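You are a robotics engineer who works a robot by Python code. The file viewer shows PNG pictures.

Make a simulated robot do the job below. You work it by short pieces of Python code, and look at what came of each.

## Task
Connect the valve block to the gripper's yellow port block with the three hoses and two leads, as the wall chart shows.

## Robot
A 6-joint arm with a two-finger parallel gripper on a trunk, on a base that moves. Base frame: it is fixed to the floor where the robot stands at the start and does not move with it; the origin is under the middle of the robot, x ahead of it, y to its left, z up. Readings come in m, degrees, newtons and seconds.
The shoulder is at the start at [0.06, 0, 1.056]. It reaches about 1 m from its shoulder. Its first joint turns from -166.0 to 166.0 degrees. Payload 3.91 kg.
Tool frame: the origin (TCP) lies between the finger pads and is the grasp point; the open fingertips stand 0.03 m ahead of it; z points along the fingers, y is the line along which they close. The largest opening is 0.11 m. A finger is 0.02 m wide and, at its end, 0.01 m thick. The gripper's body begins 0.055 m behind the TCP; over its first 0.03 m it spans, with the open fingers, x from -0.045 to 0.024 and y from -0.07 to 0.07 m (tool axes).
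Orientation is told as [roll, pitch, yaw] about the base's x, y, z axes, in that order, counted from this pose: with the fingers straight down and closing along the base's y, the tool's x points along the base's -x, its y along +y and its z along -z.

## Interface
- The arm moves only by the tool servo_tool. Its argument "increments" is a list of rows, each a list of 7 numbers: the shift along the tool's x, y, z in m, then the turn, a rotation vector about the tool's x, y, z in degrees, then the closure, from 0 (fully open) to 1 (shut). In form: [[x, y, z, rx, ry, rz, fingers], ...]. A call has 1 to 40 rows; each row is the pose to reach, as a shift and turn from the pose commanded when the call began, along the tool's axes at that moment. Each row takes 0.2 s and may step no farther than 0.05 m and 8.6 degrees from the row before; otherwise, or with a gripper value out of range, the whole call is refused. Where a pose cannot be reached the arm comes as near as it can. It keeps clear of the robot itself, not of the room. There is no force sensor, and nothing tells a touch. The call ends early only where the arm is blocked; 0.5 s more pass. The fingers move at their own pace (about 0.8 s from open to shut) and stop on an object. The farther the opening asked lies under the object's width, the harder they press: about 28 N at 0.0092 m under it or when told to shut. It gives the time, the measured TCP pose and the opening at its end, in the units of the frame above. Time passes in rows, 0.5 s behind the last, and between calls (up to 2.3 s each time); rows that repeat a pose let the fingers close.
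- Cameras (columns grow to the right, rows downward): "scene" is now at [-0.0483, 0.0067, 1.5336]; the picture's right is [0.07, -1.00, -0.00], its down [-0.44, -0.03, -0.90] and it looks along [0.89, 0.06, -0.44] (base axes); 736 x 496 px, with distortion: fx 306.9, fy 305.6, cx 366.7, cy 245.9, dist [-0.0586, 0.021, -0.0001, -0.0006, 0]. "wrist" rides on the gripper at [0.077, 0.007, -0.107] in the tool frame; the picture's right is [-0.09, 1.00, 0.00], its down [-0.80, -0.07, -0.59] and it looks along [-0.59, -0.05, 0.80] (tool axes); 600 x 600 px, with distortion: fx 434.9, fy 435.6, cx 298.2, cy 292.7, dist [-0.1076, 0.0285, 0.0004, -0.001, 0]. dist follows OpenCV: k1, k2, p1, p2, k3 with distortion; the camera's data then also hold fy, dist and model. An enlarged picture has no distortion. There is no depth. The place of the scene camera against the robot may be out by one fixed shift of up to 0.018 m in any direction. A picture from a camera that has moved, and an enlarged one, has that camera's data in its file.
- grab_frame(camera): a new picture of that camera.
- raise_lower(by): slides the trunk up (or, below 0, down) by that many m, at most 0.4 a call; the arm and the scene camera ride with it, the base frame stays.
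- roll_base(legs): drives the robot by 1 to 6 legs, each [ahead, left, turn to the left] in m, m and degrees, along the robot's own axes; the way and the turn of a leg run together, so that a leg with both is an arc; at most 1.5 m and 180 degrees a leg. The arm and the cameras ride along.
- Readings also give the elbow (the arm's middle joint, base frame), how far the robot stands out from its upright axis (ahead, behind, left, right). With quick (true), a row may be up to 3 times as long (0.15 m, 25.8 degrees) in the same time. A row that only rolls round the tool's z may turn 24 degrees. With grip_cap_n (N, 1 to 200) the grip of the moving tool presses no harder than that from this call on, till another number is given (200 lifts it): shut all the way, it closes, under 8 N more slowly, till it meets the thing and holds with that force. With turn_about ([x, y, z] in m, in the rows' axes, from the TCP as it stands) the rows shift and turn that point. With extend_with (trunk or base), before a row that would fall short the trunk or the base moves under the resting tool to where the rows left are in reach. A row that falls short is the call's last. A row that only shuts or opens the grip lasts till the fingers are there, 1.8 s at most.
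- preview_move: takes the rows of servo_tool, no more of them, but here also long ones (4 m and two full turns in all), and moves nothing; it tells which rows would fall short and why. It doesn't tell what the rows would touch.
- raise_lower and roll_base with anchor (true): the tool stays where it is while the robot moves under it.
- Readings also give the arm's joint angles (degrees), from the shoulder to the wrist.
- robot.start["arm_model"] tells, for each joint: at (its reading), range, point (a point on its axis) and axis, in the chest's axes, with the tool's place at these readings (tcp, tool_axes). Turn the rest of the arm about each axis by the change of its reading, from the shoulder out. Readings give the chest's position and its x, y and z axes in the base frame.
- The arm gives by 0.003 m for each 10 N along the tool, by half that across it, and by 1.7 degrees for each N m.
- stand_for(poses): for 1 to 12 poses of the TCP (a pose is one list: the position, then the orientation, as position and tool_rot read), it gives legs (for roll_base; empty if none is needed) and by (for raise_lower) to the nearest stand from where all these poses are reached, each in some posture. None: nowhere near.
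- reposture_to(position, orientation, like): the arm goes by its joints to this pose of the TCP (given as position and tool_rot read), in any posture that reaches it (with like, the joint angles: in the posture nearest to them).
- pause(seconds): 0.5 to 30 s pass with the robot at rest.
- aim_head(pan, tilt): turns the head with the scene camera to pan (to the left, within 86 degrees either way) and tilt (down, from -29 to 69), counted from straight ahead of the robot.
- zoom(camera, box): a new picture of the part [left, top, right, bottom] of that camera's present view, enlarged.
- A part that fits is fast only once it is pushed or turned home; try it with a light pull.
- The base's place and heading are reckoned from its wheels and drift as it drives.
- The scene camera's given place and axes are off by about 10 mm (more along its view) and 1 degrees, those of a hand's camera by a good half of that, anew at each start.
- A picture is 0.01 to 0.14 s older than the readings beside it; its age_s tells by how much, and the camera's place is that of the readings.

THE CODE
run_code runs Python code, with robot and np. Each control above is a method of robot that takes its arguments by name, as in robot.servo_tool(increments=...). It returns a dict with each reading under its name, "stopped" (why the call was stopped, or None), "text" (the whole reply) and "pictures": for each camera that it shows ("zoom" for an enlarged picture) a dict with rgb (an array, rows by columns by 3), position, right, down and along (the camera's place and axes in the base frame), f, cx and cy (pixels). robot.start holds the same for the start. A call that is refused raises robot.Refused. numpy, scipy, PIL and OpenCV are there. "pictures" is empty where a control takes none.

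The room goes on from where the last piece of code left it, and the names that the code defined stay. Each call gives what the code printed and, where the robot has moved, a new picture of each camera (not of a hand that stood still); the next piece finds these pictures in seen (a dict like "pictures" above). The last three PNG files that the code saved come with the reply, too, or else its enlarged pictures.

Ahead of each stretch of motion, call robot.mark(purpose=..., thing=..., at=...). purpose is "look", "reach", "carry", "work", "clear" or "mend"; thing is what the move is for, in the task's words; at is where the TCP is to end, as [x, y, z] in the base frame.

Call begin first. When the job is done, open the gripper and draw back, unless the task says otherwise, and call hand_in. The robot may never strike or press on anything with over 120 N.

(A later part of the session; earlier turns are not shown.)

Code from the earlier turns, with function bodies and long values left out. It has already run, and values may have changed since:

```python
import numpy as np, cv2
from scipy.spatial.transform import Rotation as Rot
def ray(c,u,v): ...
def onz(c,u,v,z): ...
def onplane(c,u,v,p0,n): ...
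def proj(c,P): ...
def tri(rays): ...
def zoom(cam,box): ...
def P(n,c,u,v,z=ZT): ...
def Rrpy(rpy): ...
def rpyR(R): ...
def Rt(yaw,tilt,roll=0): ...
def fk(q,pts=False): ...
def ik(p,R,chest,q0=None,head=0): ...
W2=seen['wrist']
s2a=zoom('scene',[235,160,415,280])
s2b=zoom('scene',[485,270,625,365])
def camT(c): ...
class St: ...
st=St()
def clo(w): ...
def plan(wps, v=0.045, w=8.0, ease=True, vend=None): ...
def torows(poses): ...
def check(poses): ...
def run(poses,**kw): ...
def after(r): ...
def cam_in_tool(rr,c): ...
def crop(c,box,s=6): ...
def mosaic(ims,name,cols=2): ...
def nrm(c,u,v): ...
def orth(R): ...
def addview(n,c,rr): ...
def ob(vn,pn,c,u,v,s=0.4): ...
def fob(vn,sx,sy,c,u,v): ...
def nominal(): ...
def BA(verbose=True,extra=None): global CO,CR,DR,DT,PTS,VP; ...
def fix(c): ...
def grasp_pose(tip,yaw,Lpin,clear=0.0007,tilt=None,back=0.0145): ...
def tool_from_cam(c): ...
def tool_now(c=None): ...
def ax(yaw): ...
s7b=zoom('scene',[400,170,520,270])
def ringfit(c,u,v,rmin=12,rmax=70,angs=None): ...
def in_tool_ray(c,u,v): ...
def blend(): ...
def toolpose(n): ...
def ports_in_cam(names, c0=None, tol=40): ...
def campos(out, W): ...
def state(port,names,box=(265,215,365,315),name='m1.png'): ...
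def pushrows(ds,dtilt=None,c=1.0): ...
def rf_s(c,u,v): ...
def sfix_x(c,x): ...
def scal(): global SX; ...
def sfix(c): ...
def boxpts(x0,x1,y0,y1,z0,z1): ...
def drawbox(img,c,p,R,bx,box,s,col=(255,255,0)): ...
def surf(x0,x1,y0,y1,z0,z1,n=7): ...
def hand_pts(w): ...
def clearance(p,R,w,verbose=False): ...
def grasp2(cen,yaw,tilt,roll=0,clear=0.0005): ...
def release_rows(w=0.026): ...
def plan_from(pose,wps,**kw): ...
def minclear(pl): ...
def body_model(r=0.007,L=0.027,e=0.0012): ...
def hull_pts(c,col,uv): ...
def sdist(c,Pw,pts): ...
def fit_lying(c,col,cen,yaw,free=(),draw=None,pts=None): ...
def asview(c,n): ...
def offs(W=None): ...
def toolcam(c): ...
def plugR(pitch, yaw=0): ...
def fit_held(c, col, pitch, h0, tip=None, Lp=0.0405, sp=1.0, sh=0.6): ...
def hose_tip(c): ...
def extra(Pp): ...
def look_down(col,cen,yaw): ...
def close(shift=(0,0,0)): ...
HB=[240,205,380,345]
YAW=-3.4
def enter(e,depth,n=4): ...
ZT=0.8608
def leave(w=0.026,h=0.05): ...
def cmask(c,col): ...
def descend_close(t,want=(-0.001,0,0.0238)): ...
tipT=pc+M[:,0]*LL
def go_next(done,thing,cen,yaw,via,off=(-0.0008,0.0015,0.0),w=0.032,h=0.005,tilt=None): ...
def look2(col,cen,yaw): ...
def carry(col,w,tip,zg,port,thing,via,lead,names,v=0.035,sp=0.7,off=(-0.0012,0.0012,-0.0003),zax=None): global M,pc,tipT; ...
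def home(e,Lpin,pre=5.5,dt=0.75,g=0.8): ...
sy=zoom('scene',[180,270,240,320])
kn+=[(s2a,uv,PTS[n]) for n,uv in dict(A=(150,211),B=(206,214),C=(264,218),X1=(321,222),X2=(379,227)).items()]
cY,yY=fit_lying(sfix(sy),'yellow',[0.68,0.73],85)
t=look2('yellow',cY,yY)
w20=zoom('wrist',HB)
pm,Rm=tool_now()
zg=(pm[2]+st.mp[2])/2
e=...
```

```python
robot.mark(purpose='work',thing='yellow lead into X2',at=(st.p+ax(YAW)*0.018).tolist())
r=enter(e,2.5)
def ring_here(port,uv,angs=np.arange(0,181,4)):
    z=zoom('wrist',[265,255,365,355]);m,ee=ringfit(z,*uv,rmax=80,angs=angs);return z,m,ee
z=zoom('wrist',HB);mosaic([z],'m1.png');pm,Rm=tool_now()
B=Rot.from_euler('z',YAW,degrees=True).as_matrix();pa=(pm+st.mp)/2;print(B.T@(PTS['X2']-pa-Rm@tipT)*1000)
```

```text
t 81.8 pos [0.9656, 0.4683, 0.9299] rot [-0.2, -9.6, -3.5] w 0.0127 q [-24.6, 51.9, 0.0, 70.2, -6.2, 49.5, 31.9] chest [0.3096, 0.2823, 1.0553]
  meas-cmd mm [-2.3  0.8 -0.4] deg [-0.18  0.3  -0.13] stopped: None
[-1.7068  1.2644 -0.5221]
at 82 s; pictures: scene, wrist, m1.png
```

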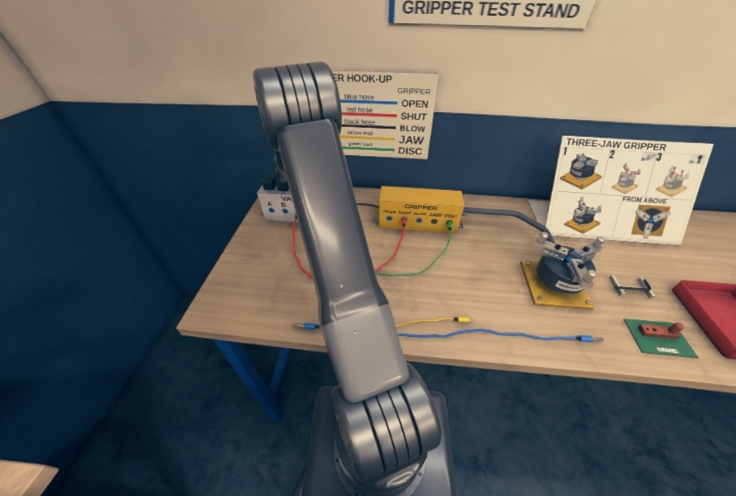

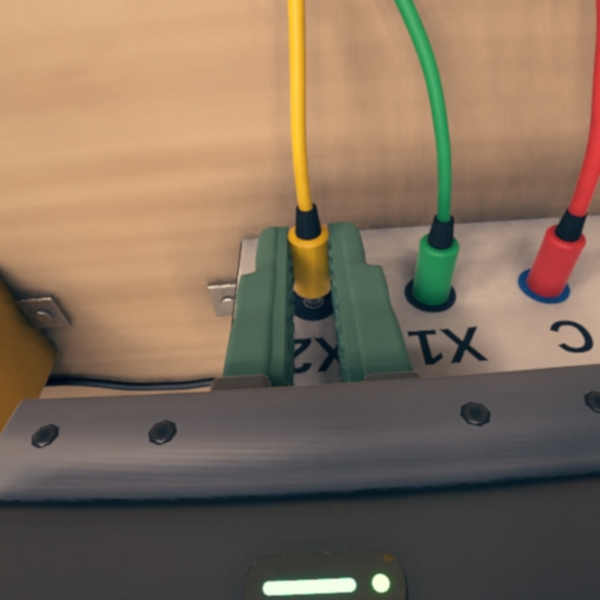

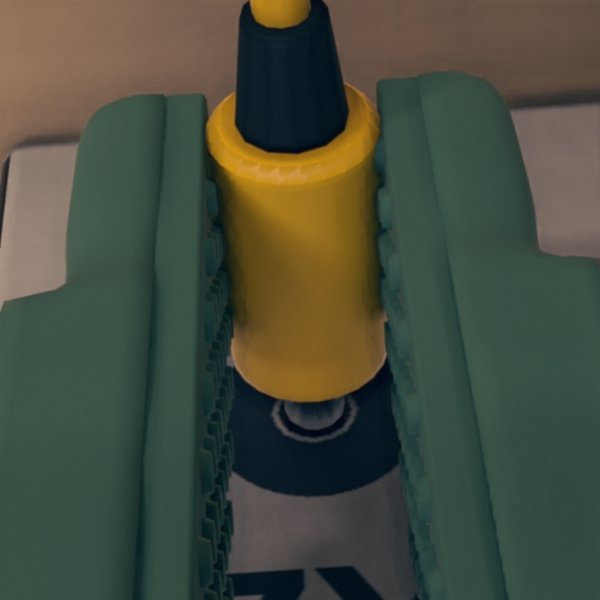

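```python
r=home([-1.6,0,0],9.3,5.2)
z=zoom('wrist',HB);mosaic([z],'m1.png')
```

```text
t 82.8 pos [0.9739, 0.4669, 0.9302] rot [-0.3, -9.5, -3.5] w 0.0127 q [-24.1, 53.0, 0.0, 68.1, -6.1, 50.7, 31.4] chest [0.3087, 0.282, 1.0559]
  meas-cmd mm [-6.8  0.2 -0.1] deg [-0.23  1.15 -0.15] stopped: None
at 83 s; pictures: scene, wrist, m1.png
```

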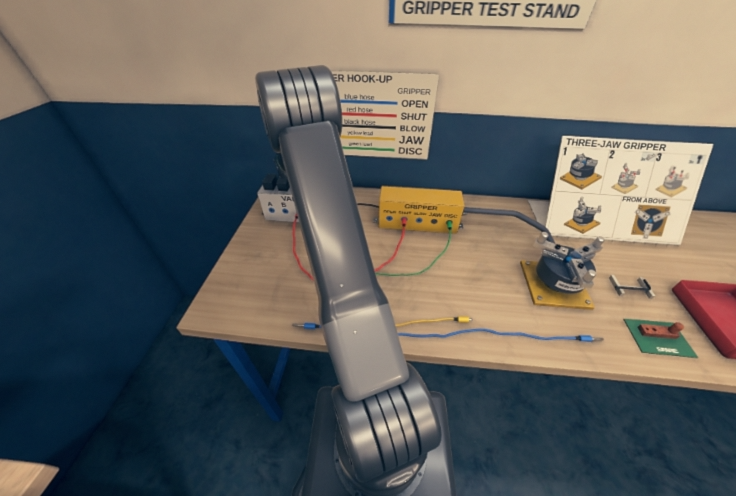

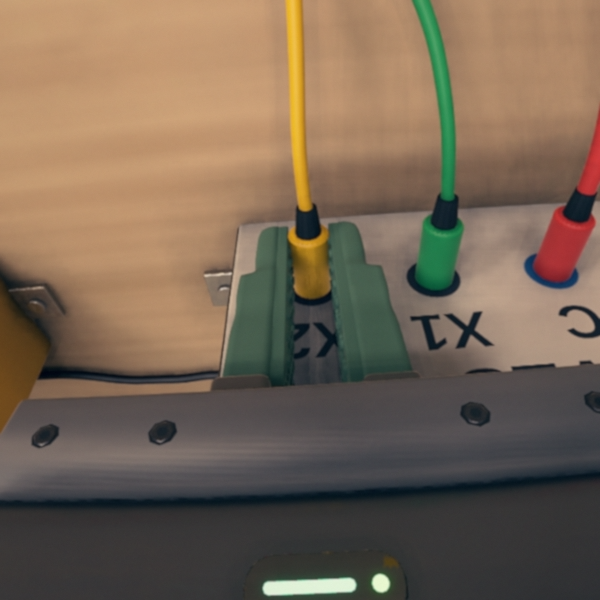

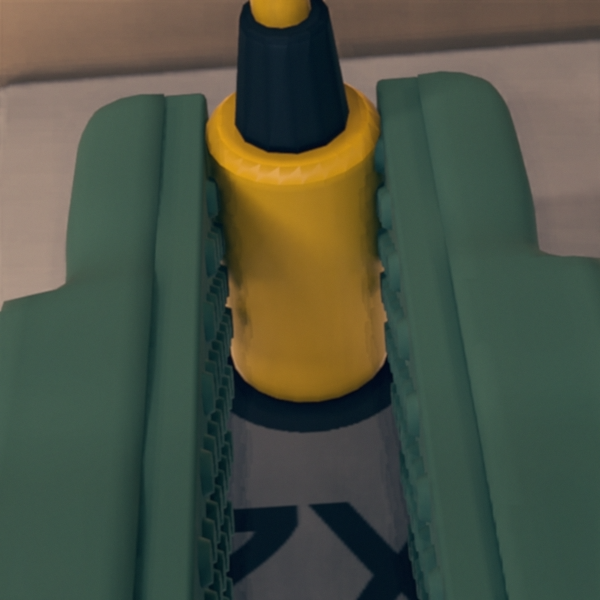

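```python
r=run(pushrows([-0.004,-0.0065,-0.0075],[-0.4,-0.8,-1.0]))
z=zoom('wrist',HB)
sy2=zoom('scene',[432,295,492,345]);cY2,yY2=fit_lying(sfix(sy2),'yellow',[0.653,0.09],-93)
mosaic([z,st.im],'m1.png')
print(onz(sfix(sy2),370,365,ZT+0.003))
```

```text
t 83.6 pos [0.9738, 0.4669, 0.9302] rot [-0.1, -9.7, -3.6] w 0.0127 q [-24.2, 52.7, 0.0, 68.6, -6.1, 50.3, 31.6] chest [0.3094, 0.2816, 1.056]
  meas-cmd mm [ 0.6 -0.3 -0.1] deg [-0.1  -0.06 -0.22] stopped: None
yellow centre [0.651  0.0893 0.8676] yaw -89.21  rms 2.07 85
[0.6197 0.095  0.8638]
at 84 s; pictures: scene, wrist, m1.png
```

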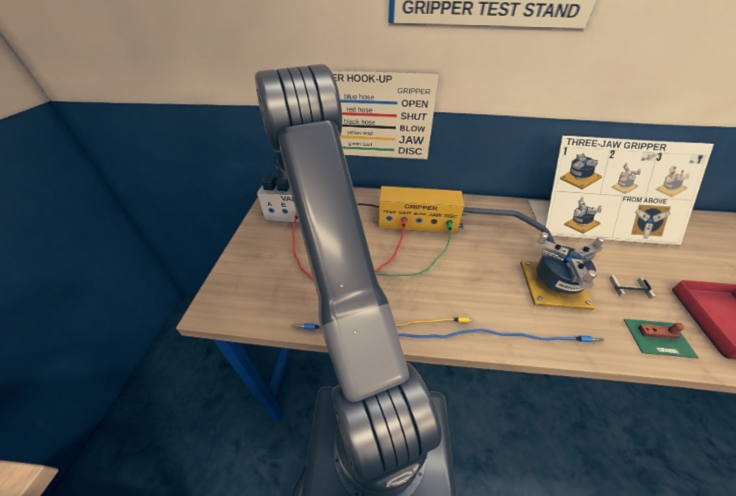

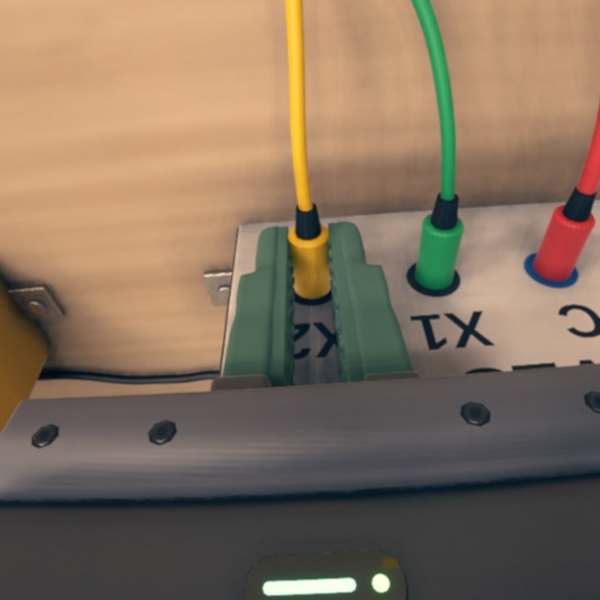

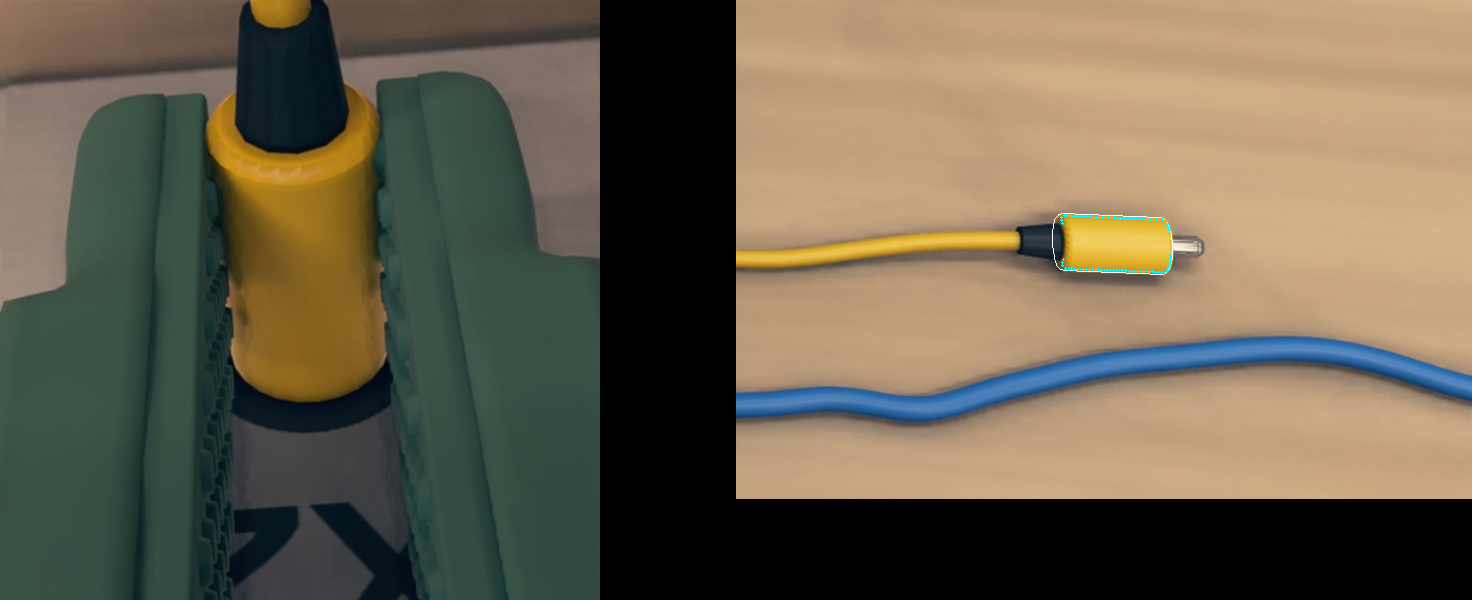

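```python
r=go_next('yellow lead in X2','yellow lead, right plug',cY2+[0.001,0,0],yY2,[([0.80,0.27,1.0],-45)],w=0.028,off=(-0.0005,0.001,0),h=0.007)
t=look2('yellow',cY2,yY2);mosaic([st.Wc,st.im],'m1.png')
```

```text
t 84.8 pos [0.9567, 0.4718, 0.9808] rot [-0.1, -9.7, -3.6] w 0.0268 q [-25.2, 47.0, 0.0, 70.0, -6.0, 54.7, 32.2] chest [0.3089, 0.2814, 1.0564]
  meas-cmd mm [-0.6  3.7  0.5] deg [-0.1  -0.06 -0.22] stopped: None
min clearance (0.0343, 'fing', 'valve') row 0 of 14
q min [-23.9  22.4  73.7 -26.7  21.4  34.6   0. ] max [ 18.3  44.8 123.6  -6.2  53.4  96.    0. ]
every row is in reach
t 88.8 pos [0.6508, 0.0943, 0.8996] rot [-0.1, -10.0, -89.1] w 0.0275 q [18.0, 33.3, 0.0, 123.9, -26.4, 21.7, 95.9] chest [0.3079, 0.2807, 1.0568]
  meas-cmd mm [-1.7  0.7  0.5] deg [-0.    0.1   0.09] stopped: None
yellow centre [0.6512 0.0905 0.8665] yaw -89.66 {'r': 0.0068, 'L': 0.026} rms 2.21 123
yellow centre [0.6512 0.0915 0.8676] yaw -89.6  rms 2.66 123
tool [0.6502 0.096  0.9004] plug in tool [0.0012 0.001  0.0331] yaw err -0.44
at 89 s; pictures: scene, wrist, m1.png
```

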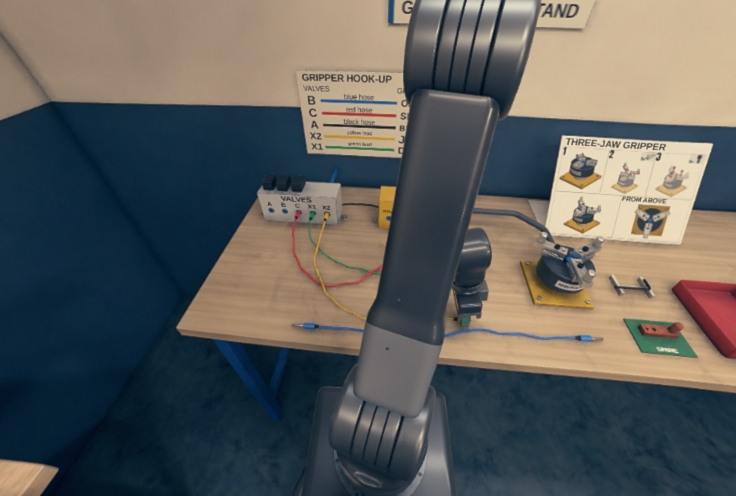

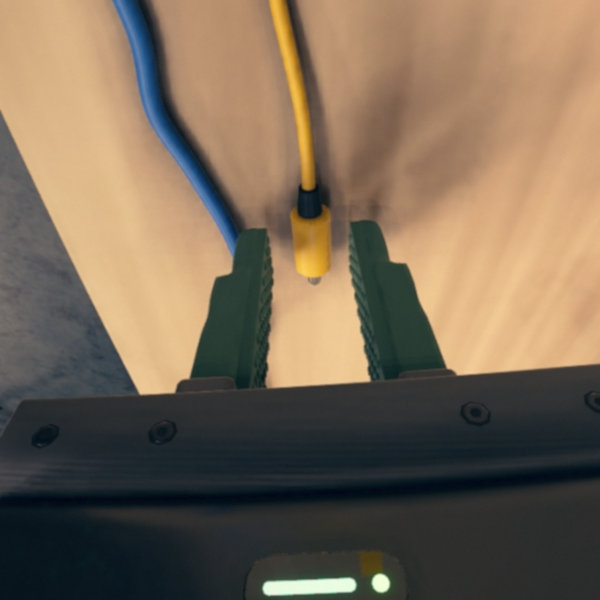

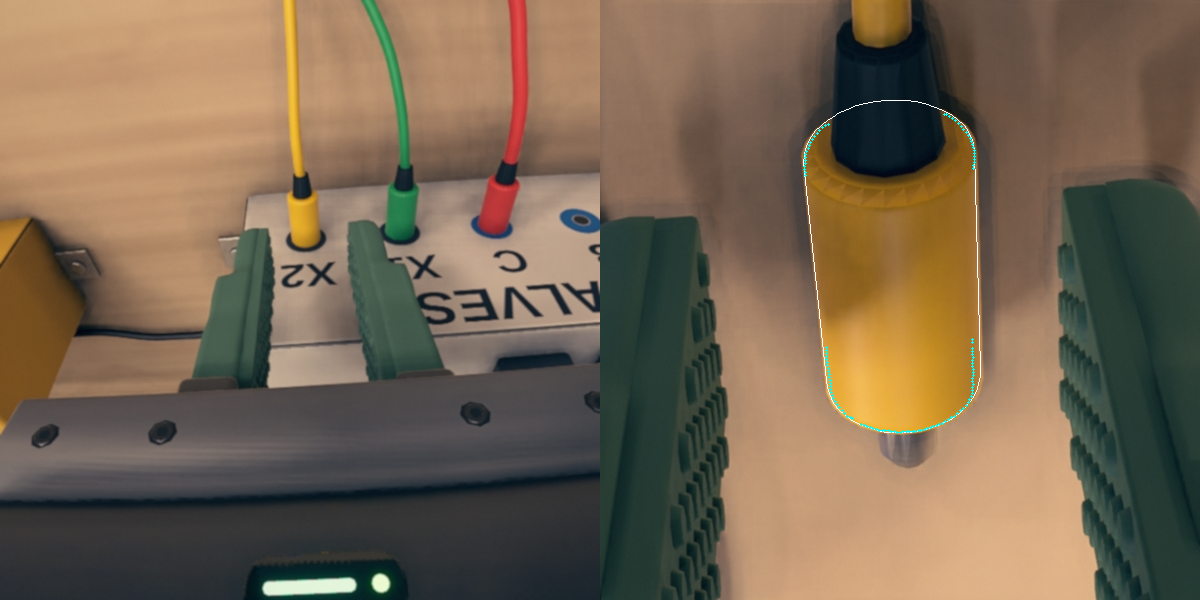

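```python
r=descend_close(t+[0,0.0002,0],want=(-0.001,0,0.0242))
w21=zoom('wrist',HB);mosaic([w21],'m1.png');pm,Rm=tool_now();print(pm);zg=(pm[2]+st.mp[2])/2
```

```text
shift mm [ 1.1726  0.6913 -9.1108]
t 90.5 pos [0.6534, 0.0955, 0.8912] rot [0.0, -9.9, -89.0] w 0.0127 q [18.0, 35.0, 0.0, 124.2, -28.8, 19.8, 98.4] chest [0.3077, 0.2809, 1.0568]
  meas-cmd mm [-0.2  1.2  1.2] deg [0.1  0.   0.21] stopped: None
[0.6526 0.0969 0.8918]
at 91 s; pictures: scene, wrist, m1.png
```

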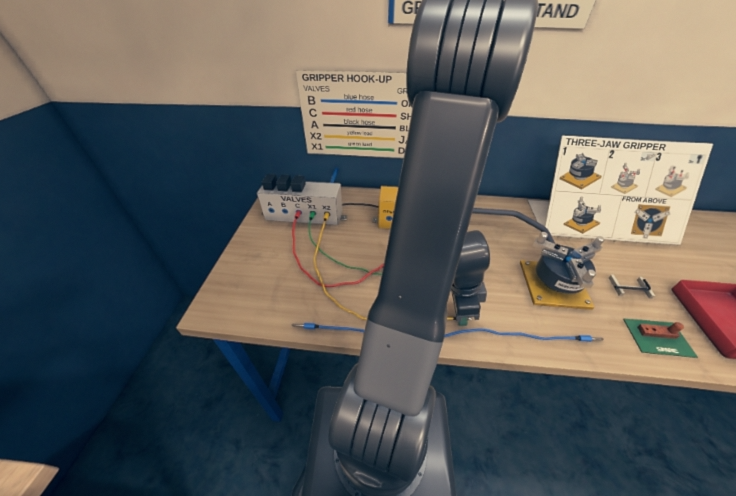

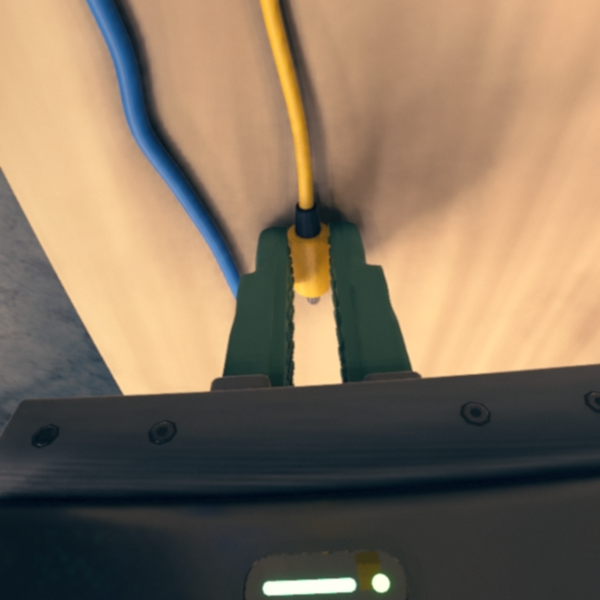

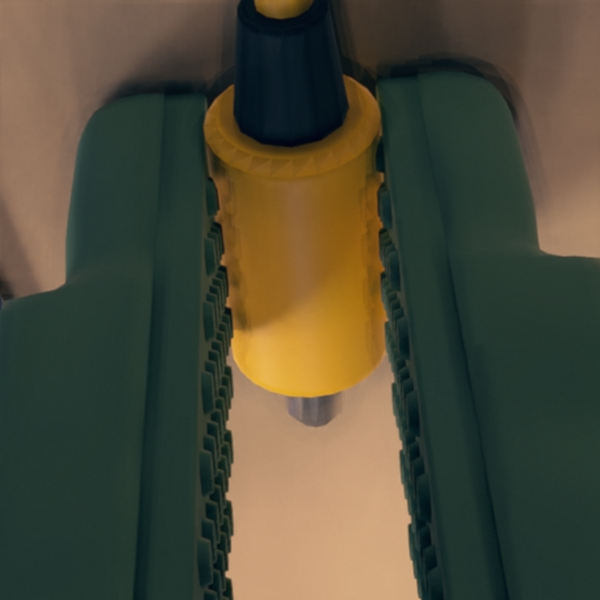

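```python
e=carry('yellow',w21,(315,427),zg,'JAW','yellow lead to JAW',[(st.p+[0.012,0.003,0.045],-78),([0.79,0.118,0.985],-28),(lambda t:t+[-0.035,0.0,0.02],-5)],True,['JAW','BLOW','OPEN'],v=0.042,off=(-0.0017,0.0015,-0.0005))
```

```text
held: centre [-0.0017 -0.      0.0243] pitch 9.46 yaw -0.14 dh 0.22 tip res [-0.  -1.8]
tipT [-0.0233 -0.0001  0.0279]
min clearance (0.0209, 'fing', 'yellow') row 12 of 13
q min [  8.8  25.6  76.9 -23.2  23.5  -6.    0. ] max [ 17.6  48.2 122.4   1.3  45.5  88.8   0. ]
every row is in reach
tip gap [167, 136, 97, 59, 22, 10]
t 94.0 pos [0.9367, 0.1341, 0.9281] rot [0.2, -9.7, -3.5] w 0.0127 q [8.8, 47.8, 0.0, 77.6, 1.3, 44.9, -5.9] chest [0.3091, 0.2809, 1.056]
  meas-cmd mm [-0.8  0.4 -1.4] deg [ 0.18 -0.25 -0.07] stopped: None
n 2 port-tip mm [9.3  1.72 1.31]  seen-cmd mm [-1.17 -0.37 -1.91] rpy [ 0.16 -9.67 -3.48]
['JAW', 'BLOW']
at 94 s; pictures: scene, wrist, m1.png
```

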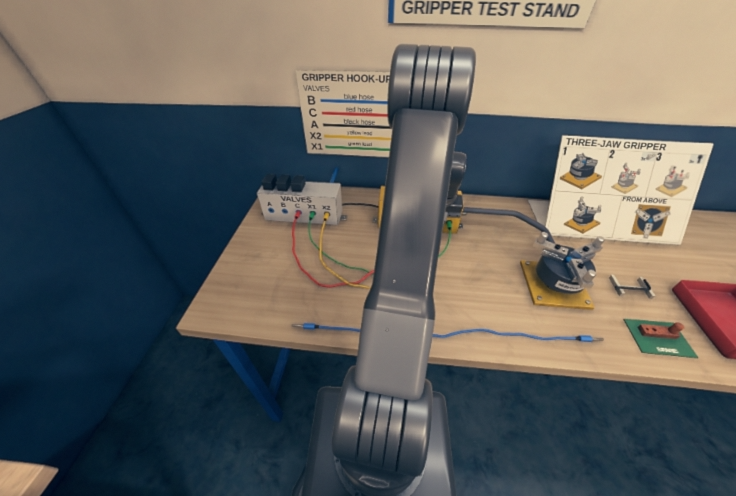

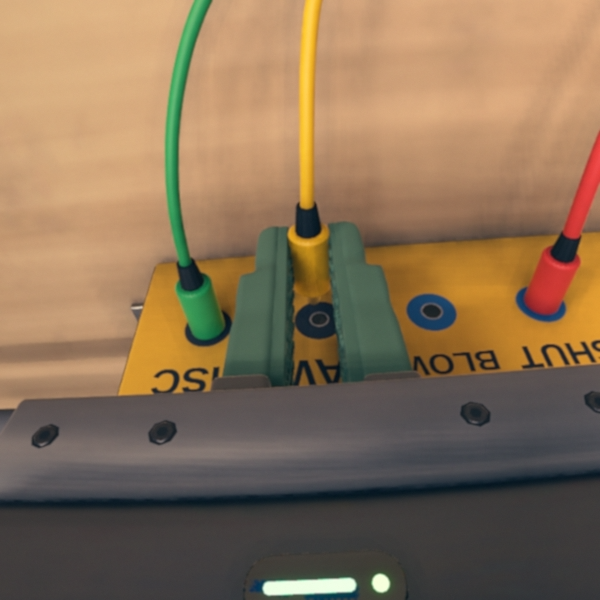

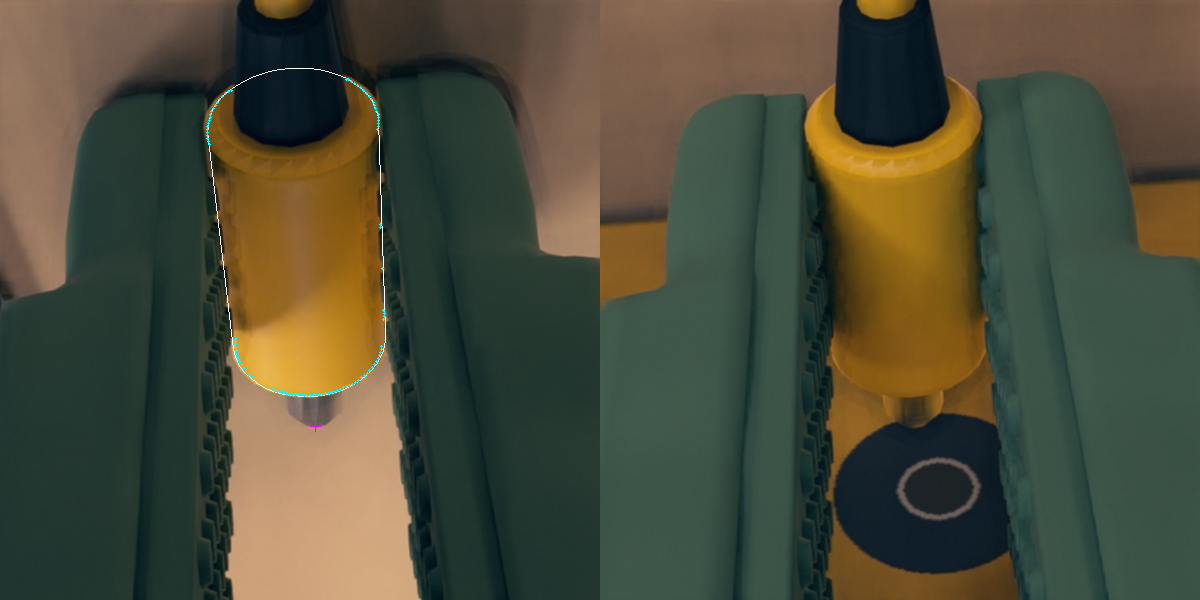

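```python
robot.mark(purpose='work',thing='yellow lead into JAW',at=(st.p+ax(YAW)*0.018).tolist())
r=enter(e*[1,0.95,1],2.6)
e=state('JAW',['BLOW','OPEN'],box=HB)
```

```text
t 95.0 pos [0.9478, 0.1354, 0.9303] rot [0.1, -9.5, -3.6] w 0.0127 q [8.5, 48.6, 0.0, 75.5, 1.2, 46.3, -5.5] chest [0.3092, 0.2809, 1.056]
  meas-cmd mm [-1.7  0.7 -0.6] deg [ 0.1  -0.05 -0.18] stopped: None
n 1 port-tip mm [-1.68 -0.58 -0.83]  seen-cmd mm [-2.04  0.36 -1.01] rpy [ 0.11 -9.53 -3.54]
at 95 s; pictures: scene, wrist, m1.png
```

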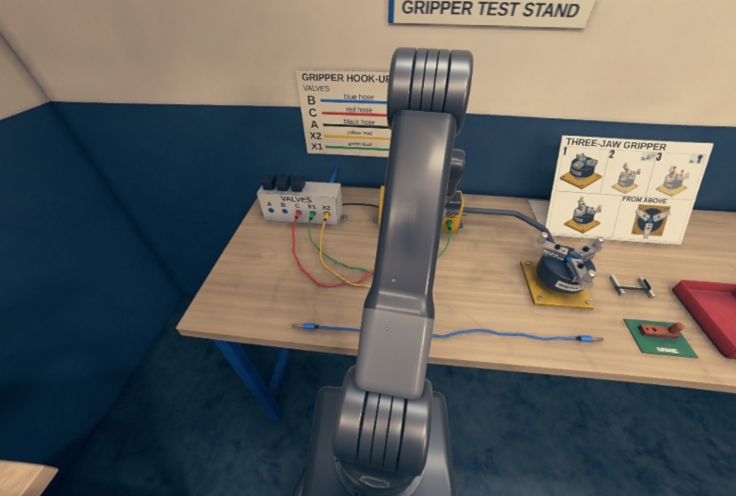

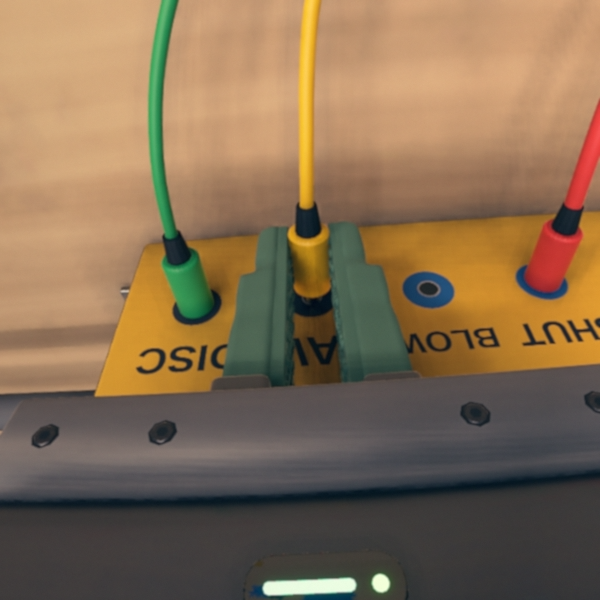

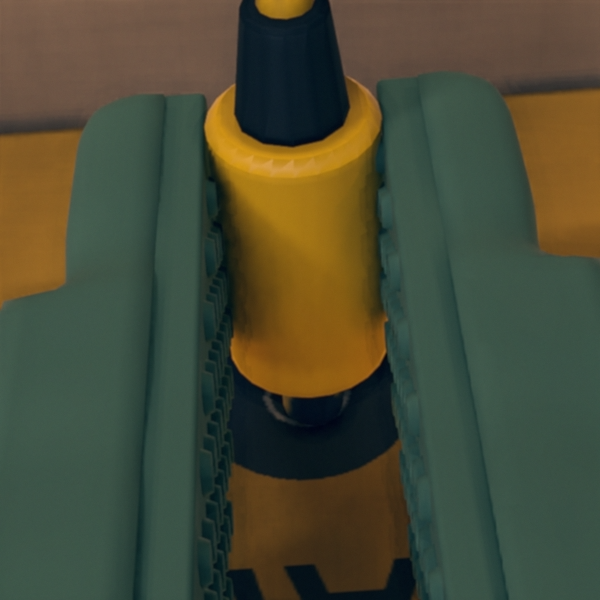

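```python
B=Rot.from_euler('z',YAW,degrees=True).as_matrix()
c=B@np.array([0,-0.55,-0.75])/1000
rows=pushrows([0.0,0.002,0.005,0.009,0.0118,0.0128],[0,0,0.3,0.6,0.75,0.75])
r=run([(p+c,R,k) for p,R,k in rows])
e=state('JAW',['BLOW','OPEN'],box=HB)
```

```text
t 96.6 pos [0.9563, 0.1338, 0.9297] rot [0.1, -9.3, -3.6] w 0.0127 q [8.4, 49.8, 0.0, 73.4, 1.0, 47.5, -5.2] chest [0.3085, 0.2811, 1.0563]
  meas-cmd mm [-5.9  0.5 -0.4] deg [ 0.15  0.9  -0.18] stopped: None
n 1 port-tip mm [-9.69  0.12 -0.26]  seen-cmd mm [-6.73  0.22 -0.72] rpy [ 0.07 -9.3  -3.55]
at 97 s; pictures: scene, wrist, m1.png
```

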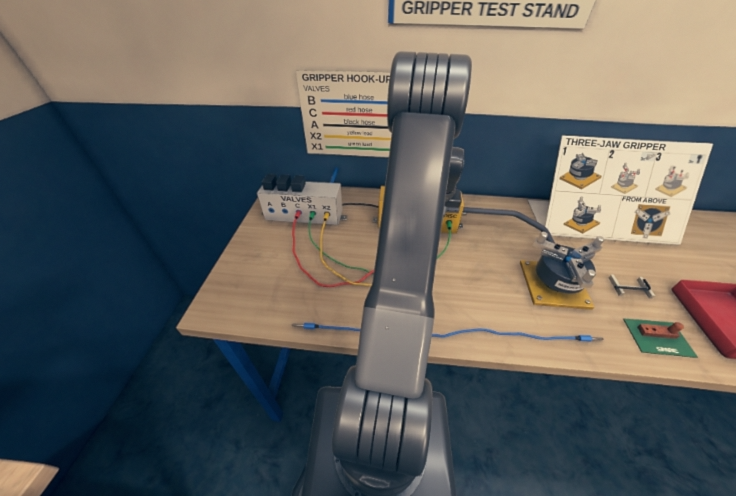

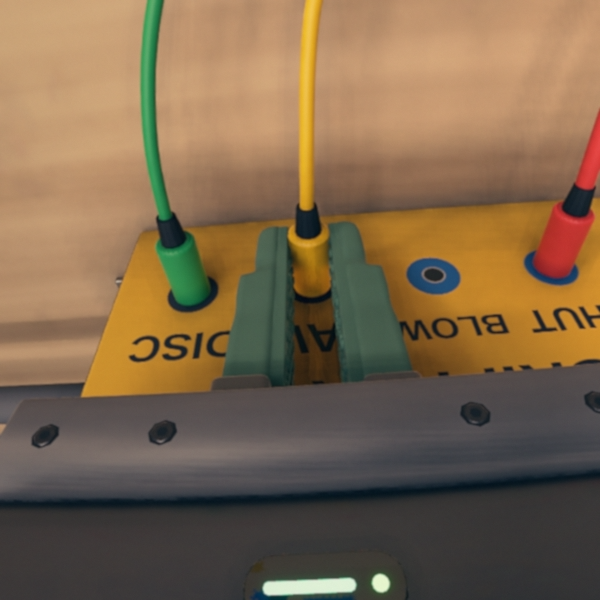

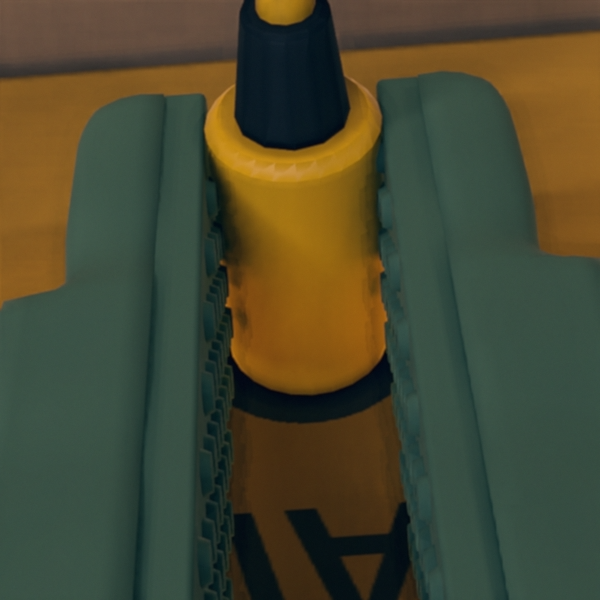

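```python
r=run(pushrows([-0.004,-0.0065,-0.0075],[-0.4,-0.8,-1.0]))
e=state('JAW',['BLOW','OPEN'],box=HB);zz=st.z
sb=zoom('scene',[555,315,615,362]);cB,yB=fit_lying(sfix(sb),'blue',[0.612,-0.188],-90);i1=st.im
print((PTS['bt']+ (PTS['bb']-PTS['bt'])/np.linalg.norm(PTS['bb']-PTS['bt'])*0.0428))
mosaic([zz,i1],'m1.png')
```

```text
t 97.5 pos [0.9562, 0.1339, 0.9297] rot [0.1, -9.3, -3.6] w 0.0127 q [8.4, 49.4, 0.0, 73.9, 1.0, 47.2, -5.1] chest [0.3104, 0.2817, 1.056]
  meas-cmd mm [ 1.5  0.1 -0.4] deg [ 0.09 -0.1  -0.18] stopped: None
n 1 port-tip mm [-9.66  0.15 -0.26]  seen-cmd mm [ 0.74  0.21 -0.73] rpy [ 0.04 -9.3  -3.55]
blue centre [ 0.6117 -0.1877  0.8676] yaw -90.03  rms 0.7 110
[ 0.6117 -0.1879  0.8679]
at 97 s; pictures: scene, wrist, m1.png
```

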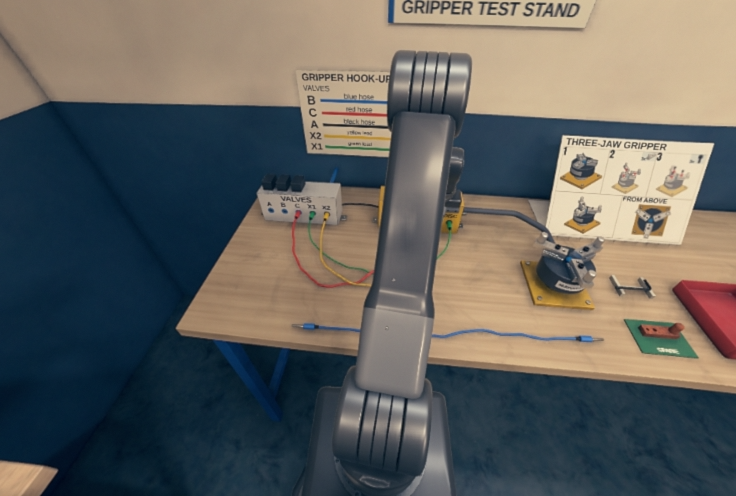

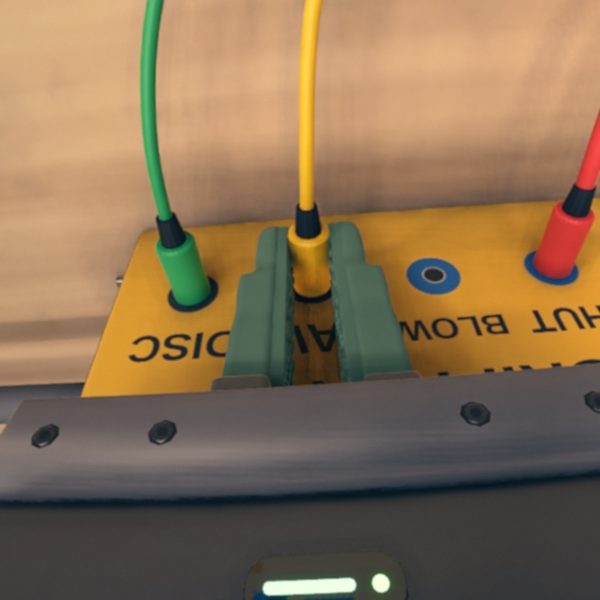

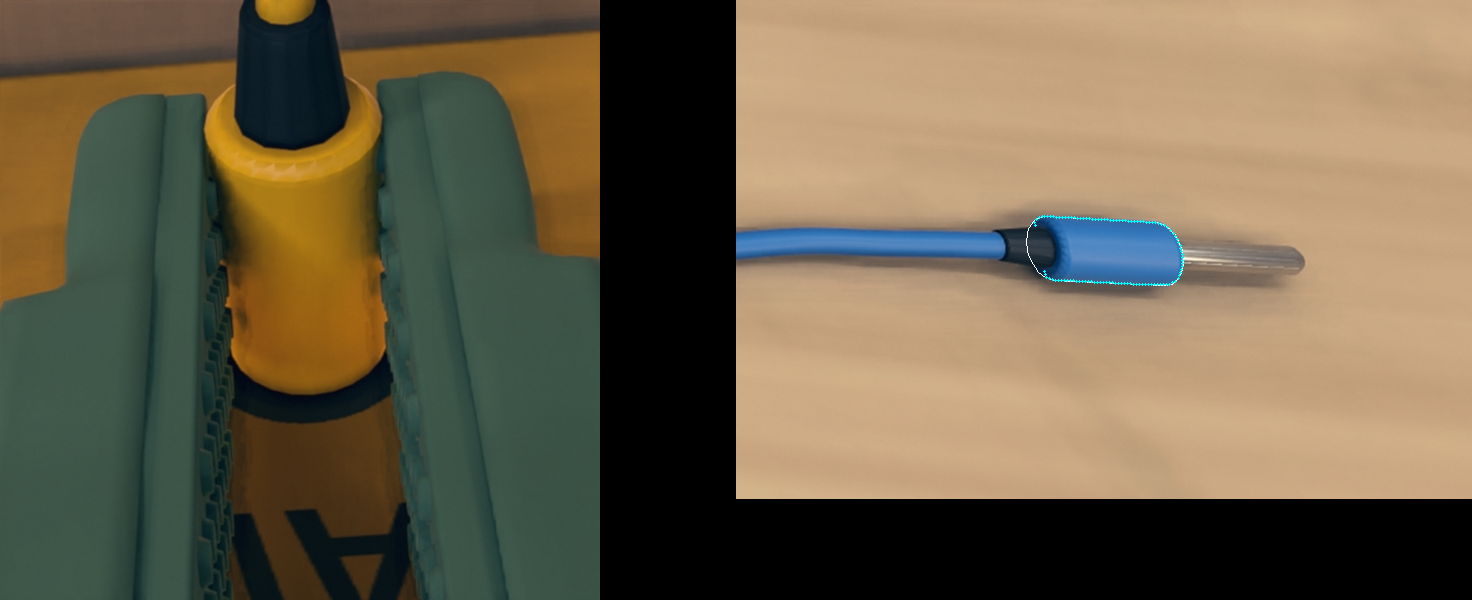

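```python
pin,e_=tri([ray(fix(W2),167,238),ray(sfix(s2b),552,18)]);print(pin,e_)
for z in (0.975,0.98,0.985):
    print(z,onz(fix(W2),155,213,z),onz(fix(W2),187,211,z),onz(sfix(s2b),510,63,z),onz(sfix(s2b),562,68,z))
mosaic([crop(W2,(120,170,260,310),5),s2b],'m1.png')
```

```text
[ 0.6895 -0.1691  1.0075] [0.000807627273106294, 0.0008076272731064334]
0.975 [ 0.6852 -0.1854  0.975 ] [ 0.6858 -0.1621  0.975 ] [ 0.6921 -0.1678  0.975 ] [ 0.6905 -0.1894  0.975 ]
0.98 [ 0.6829 -0.1834  0.98  ] [ 0.6835 -0.1605  0.98  ] [ 0.6878 -0.1635  0.98  ] [ 0.6861 -0.1848  0.98  ]
0.985 [ 0.6806 -0.1815  0.985 ] [ 0.6813 -0.159   0.985 ] [ 0.6834 -0.1592  0.985 ] [ 0.6818 -0.1803  0.985 ]
at 97 s; pictures: m1.png
```

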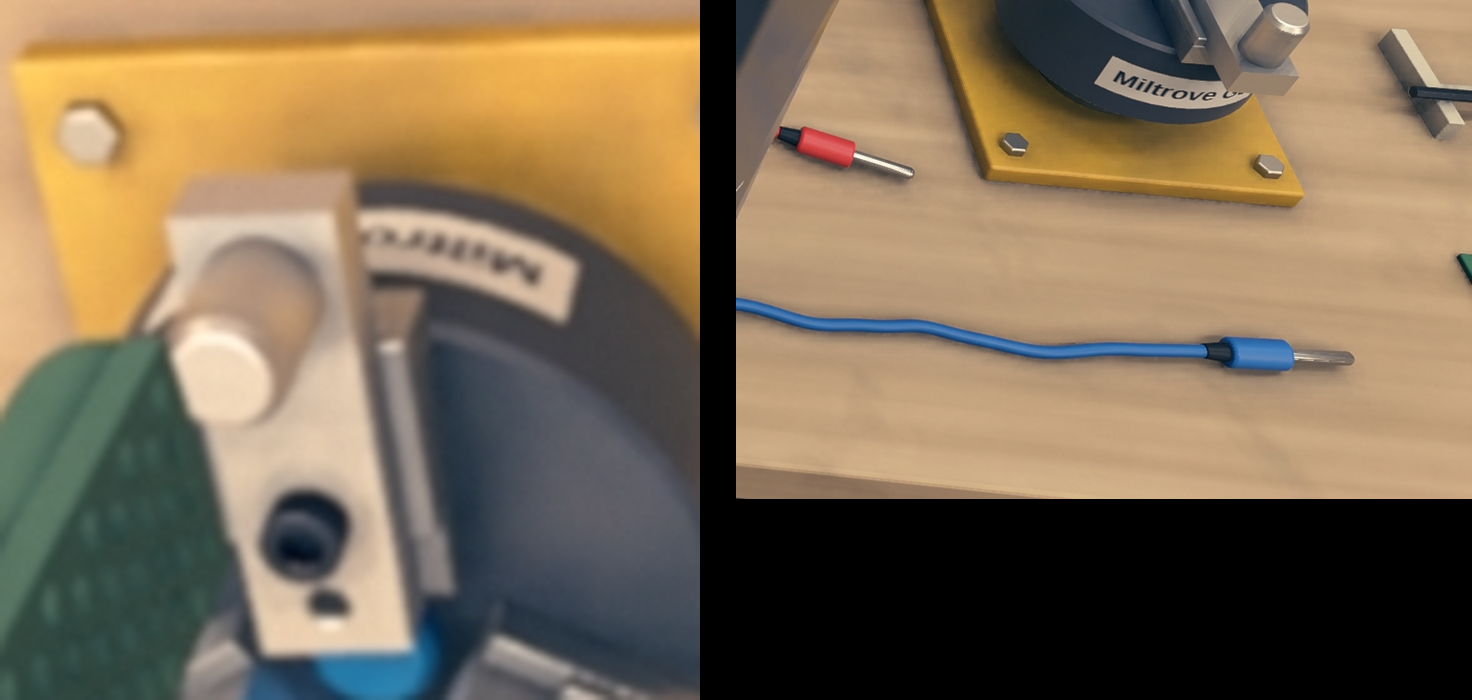

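```python
sb=zoom('scene',[278,302,338,349]);cB,yB=fit_lying(sfix(sb),'blue',[0.61,0.44],87);i1=st.im
r=go_next('yellow lead in JAW','blue hose, left plug',cB+[0.001,0.002,0],yB,[([0.78,0.29,1.0],42)],w=0.034,off=(-0.0015,0.002,-0.0005),h=0.007)
t=look2('blue',cB,yB);mosaic([st.Wc,st.im],'m1.png')
```

```text
blue centre [0.6128 0.4534 0.8676] yaw 90.2  rms 0.83 100
t 98.7 pos [0.9351, 0.1347, 0.9787] rot [0.1, -9.3, -3.6] w 0.0265 q [8.6, 43.4, 0.0, 75.7, 1.0, 51.4, -5.4] chest [0.3081, 0.2804, 1.0568]
  meas-cmd mm [-3.7 -0.  -1.4] deg [ 0.09 -0.1  -0.18] stopped: None
min clearance (0.0336, 'fing', 'yellow') row 0 of 14
q min [-40.1  18.2  78.    1.8  22.3 -68.6   0. ] max [  7.6  41.8 122.5  20.6  51.1  -9.2   0. ]
every row is in reach
t 102.5 pos [0.6144, 0.449, 0.8961] rot [-0.1, -10.1, 90.2] w 0.0334 q [-40.3, 30.2, 0.0, 122.7, 20.9, 21.9, -68.8] chest [0.3085, 0.2833, 1.0563]
  meas-cmd mm [-0.9  0.9 -3.5] deg [ 0.1  -0.1  -0.02] stopped: None
blue centre [0.616  0.4544 0.8685] yaw 89.98 {'r': 0.0068, 'L': 0.026} rms 0.86 177
blue centre [0.616  0.4554 0.8676] yaw 89.93  rms 1.07 177
tool [0.616  0.4496 0.8967] plug in tool [-0.0006  0.      0.0297] yaw err -0.42
at 103 s; pictures: scene, wrist, m1.png
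```

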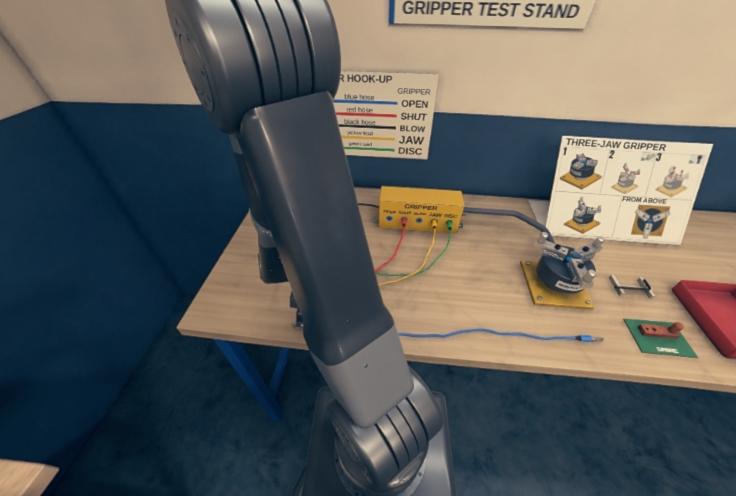

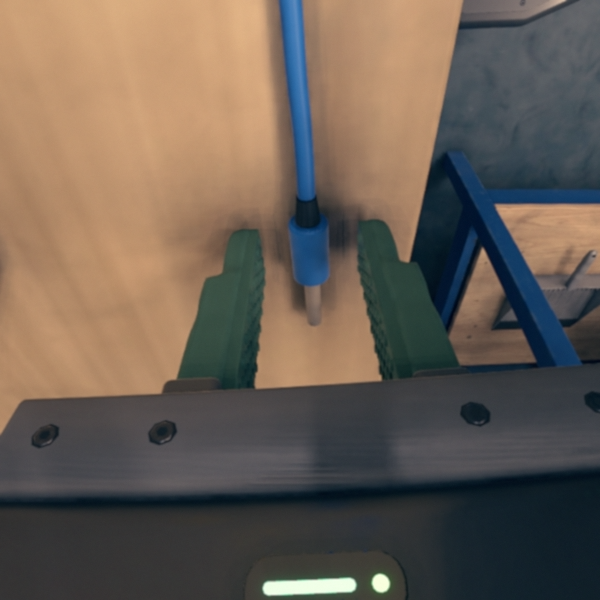

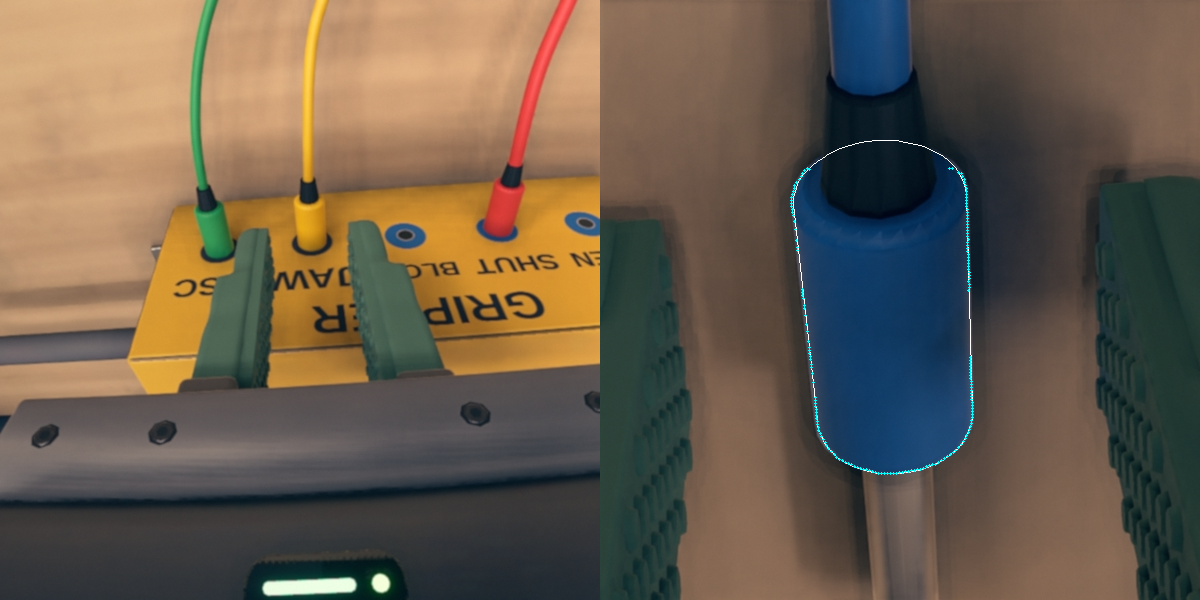

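```python
r=descend_close(t,want=(-0.001,0,0.0232))
w22=zoom('wrist',HB);mosaic([w22],'m1.png');pm,Rm=tool_now();print(pm);zg=(pm[2]+st.mp[2])/2
```

```text
shift mm [-0.0061  0.7323 -6.4289]
t 104.2 pos [0.6138, 0.4497, 0.8912] rot [-0.1, -10.0, 90.2] w 0.0125 q [-40.4, 31.3, 0.0, 122.5, 21.7, 21.0, -69.6] chest [0.3084, 0.2834, 1.0563]
  meas-cmd mm [-1.5  0.9 -2. ] deg [ 0.   -0.1  -0.02] stopped: None
[0.6159 0.4513 0.8922]
at 104 s; pictures: scene, wrist, m1.png
```

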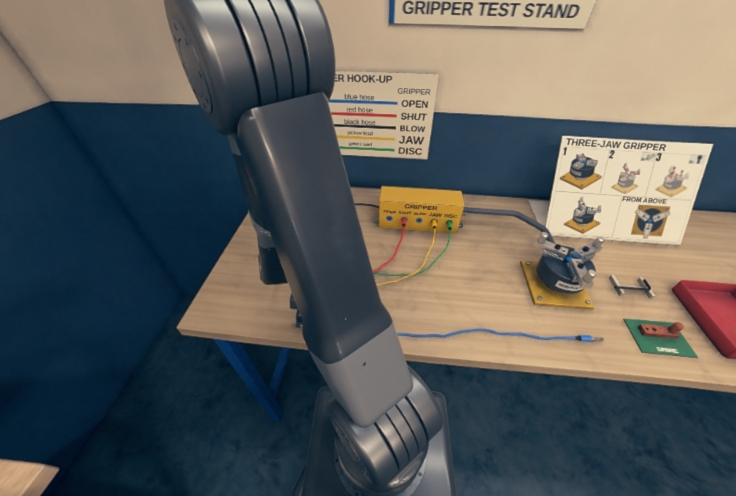

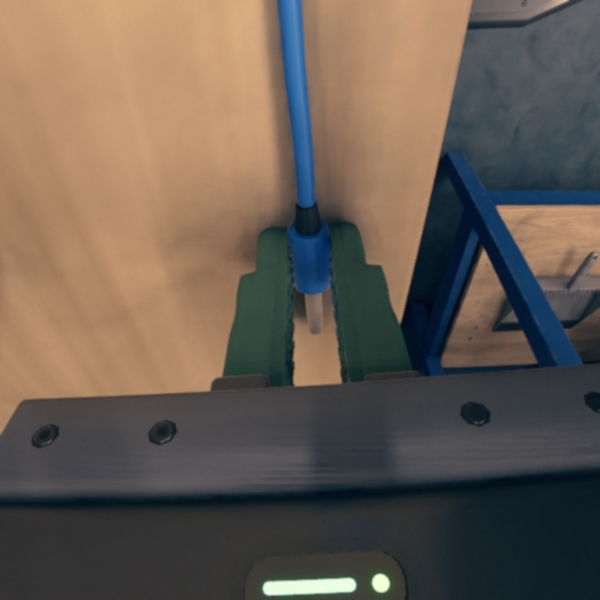

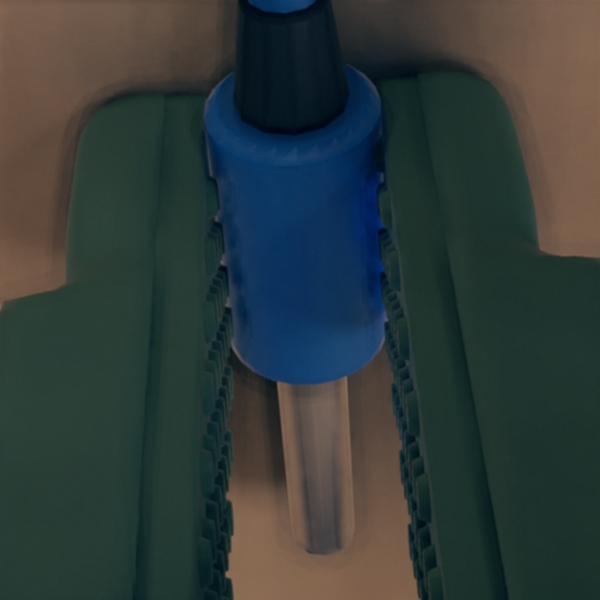

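```python
e=carry('blue',w22,(323,554),zg,'B','blue hose to valve port B',[(st.p+[0.004,0.025,0.045],84),([0.70,0.595,0.98],45),(lambda t:t+[-0.06,0.008,0.025],3)],False,['B','A'],v=0.042,off=(-0.0015,0.0015,-0.0007))
```

```text
held: centre [-0.0003 -0.      0.024 ] pitch 10.01 yaw -0.29 dh 0.53 tip res [1.2 0.6]
tipT [-0.0421 -0.0002  0.0314]
min clearance (0.041, 'box', 'valve') row 14 of 15
q min [-52.2  23.   61.8  -7.8  24.3 -62.1   0. ] max [-36.5  56.2 122.2  17.9  54.5  44.3   0. ]
every row is in reach
tip gap [173, 135, 97, 60, 24, 12]
t 108.4 pos [0.9449, 0.608, 0.931] rot [-0.1, -9.9, -3.3] w 0.0125 q [-36.8, 55.9, 0.0, 62.0, -8.0, 54.6, 44.6] chest [0.308, 0.2829, 1.0555]
  meas-cmd mm [-0.8  1.6  1.4] deg [-0.09  0.12  0.08] stopped: None
n 2 port-tip mm [10.06  0.2  -0.86]  seen-cmd mm [-1.64  1.18  0.17] rpy [ -0.12 -10.    -3.28]
['B', 'A']
at 108 s; pictures: scene, wrist, m1.png
```

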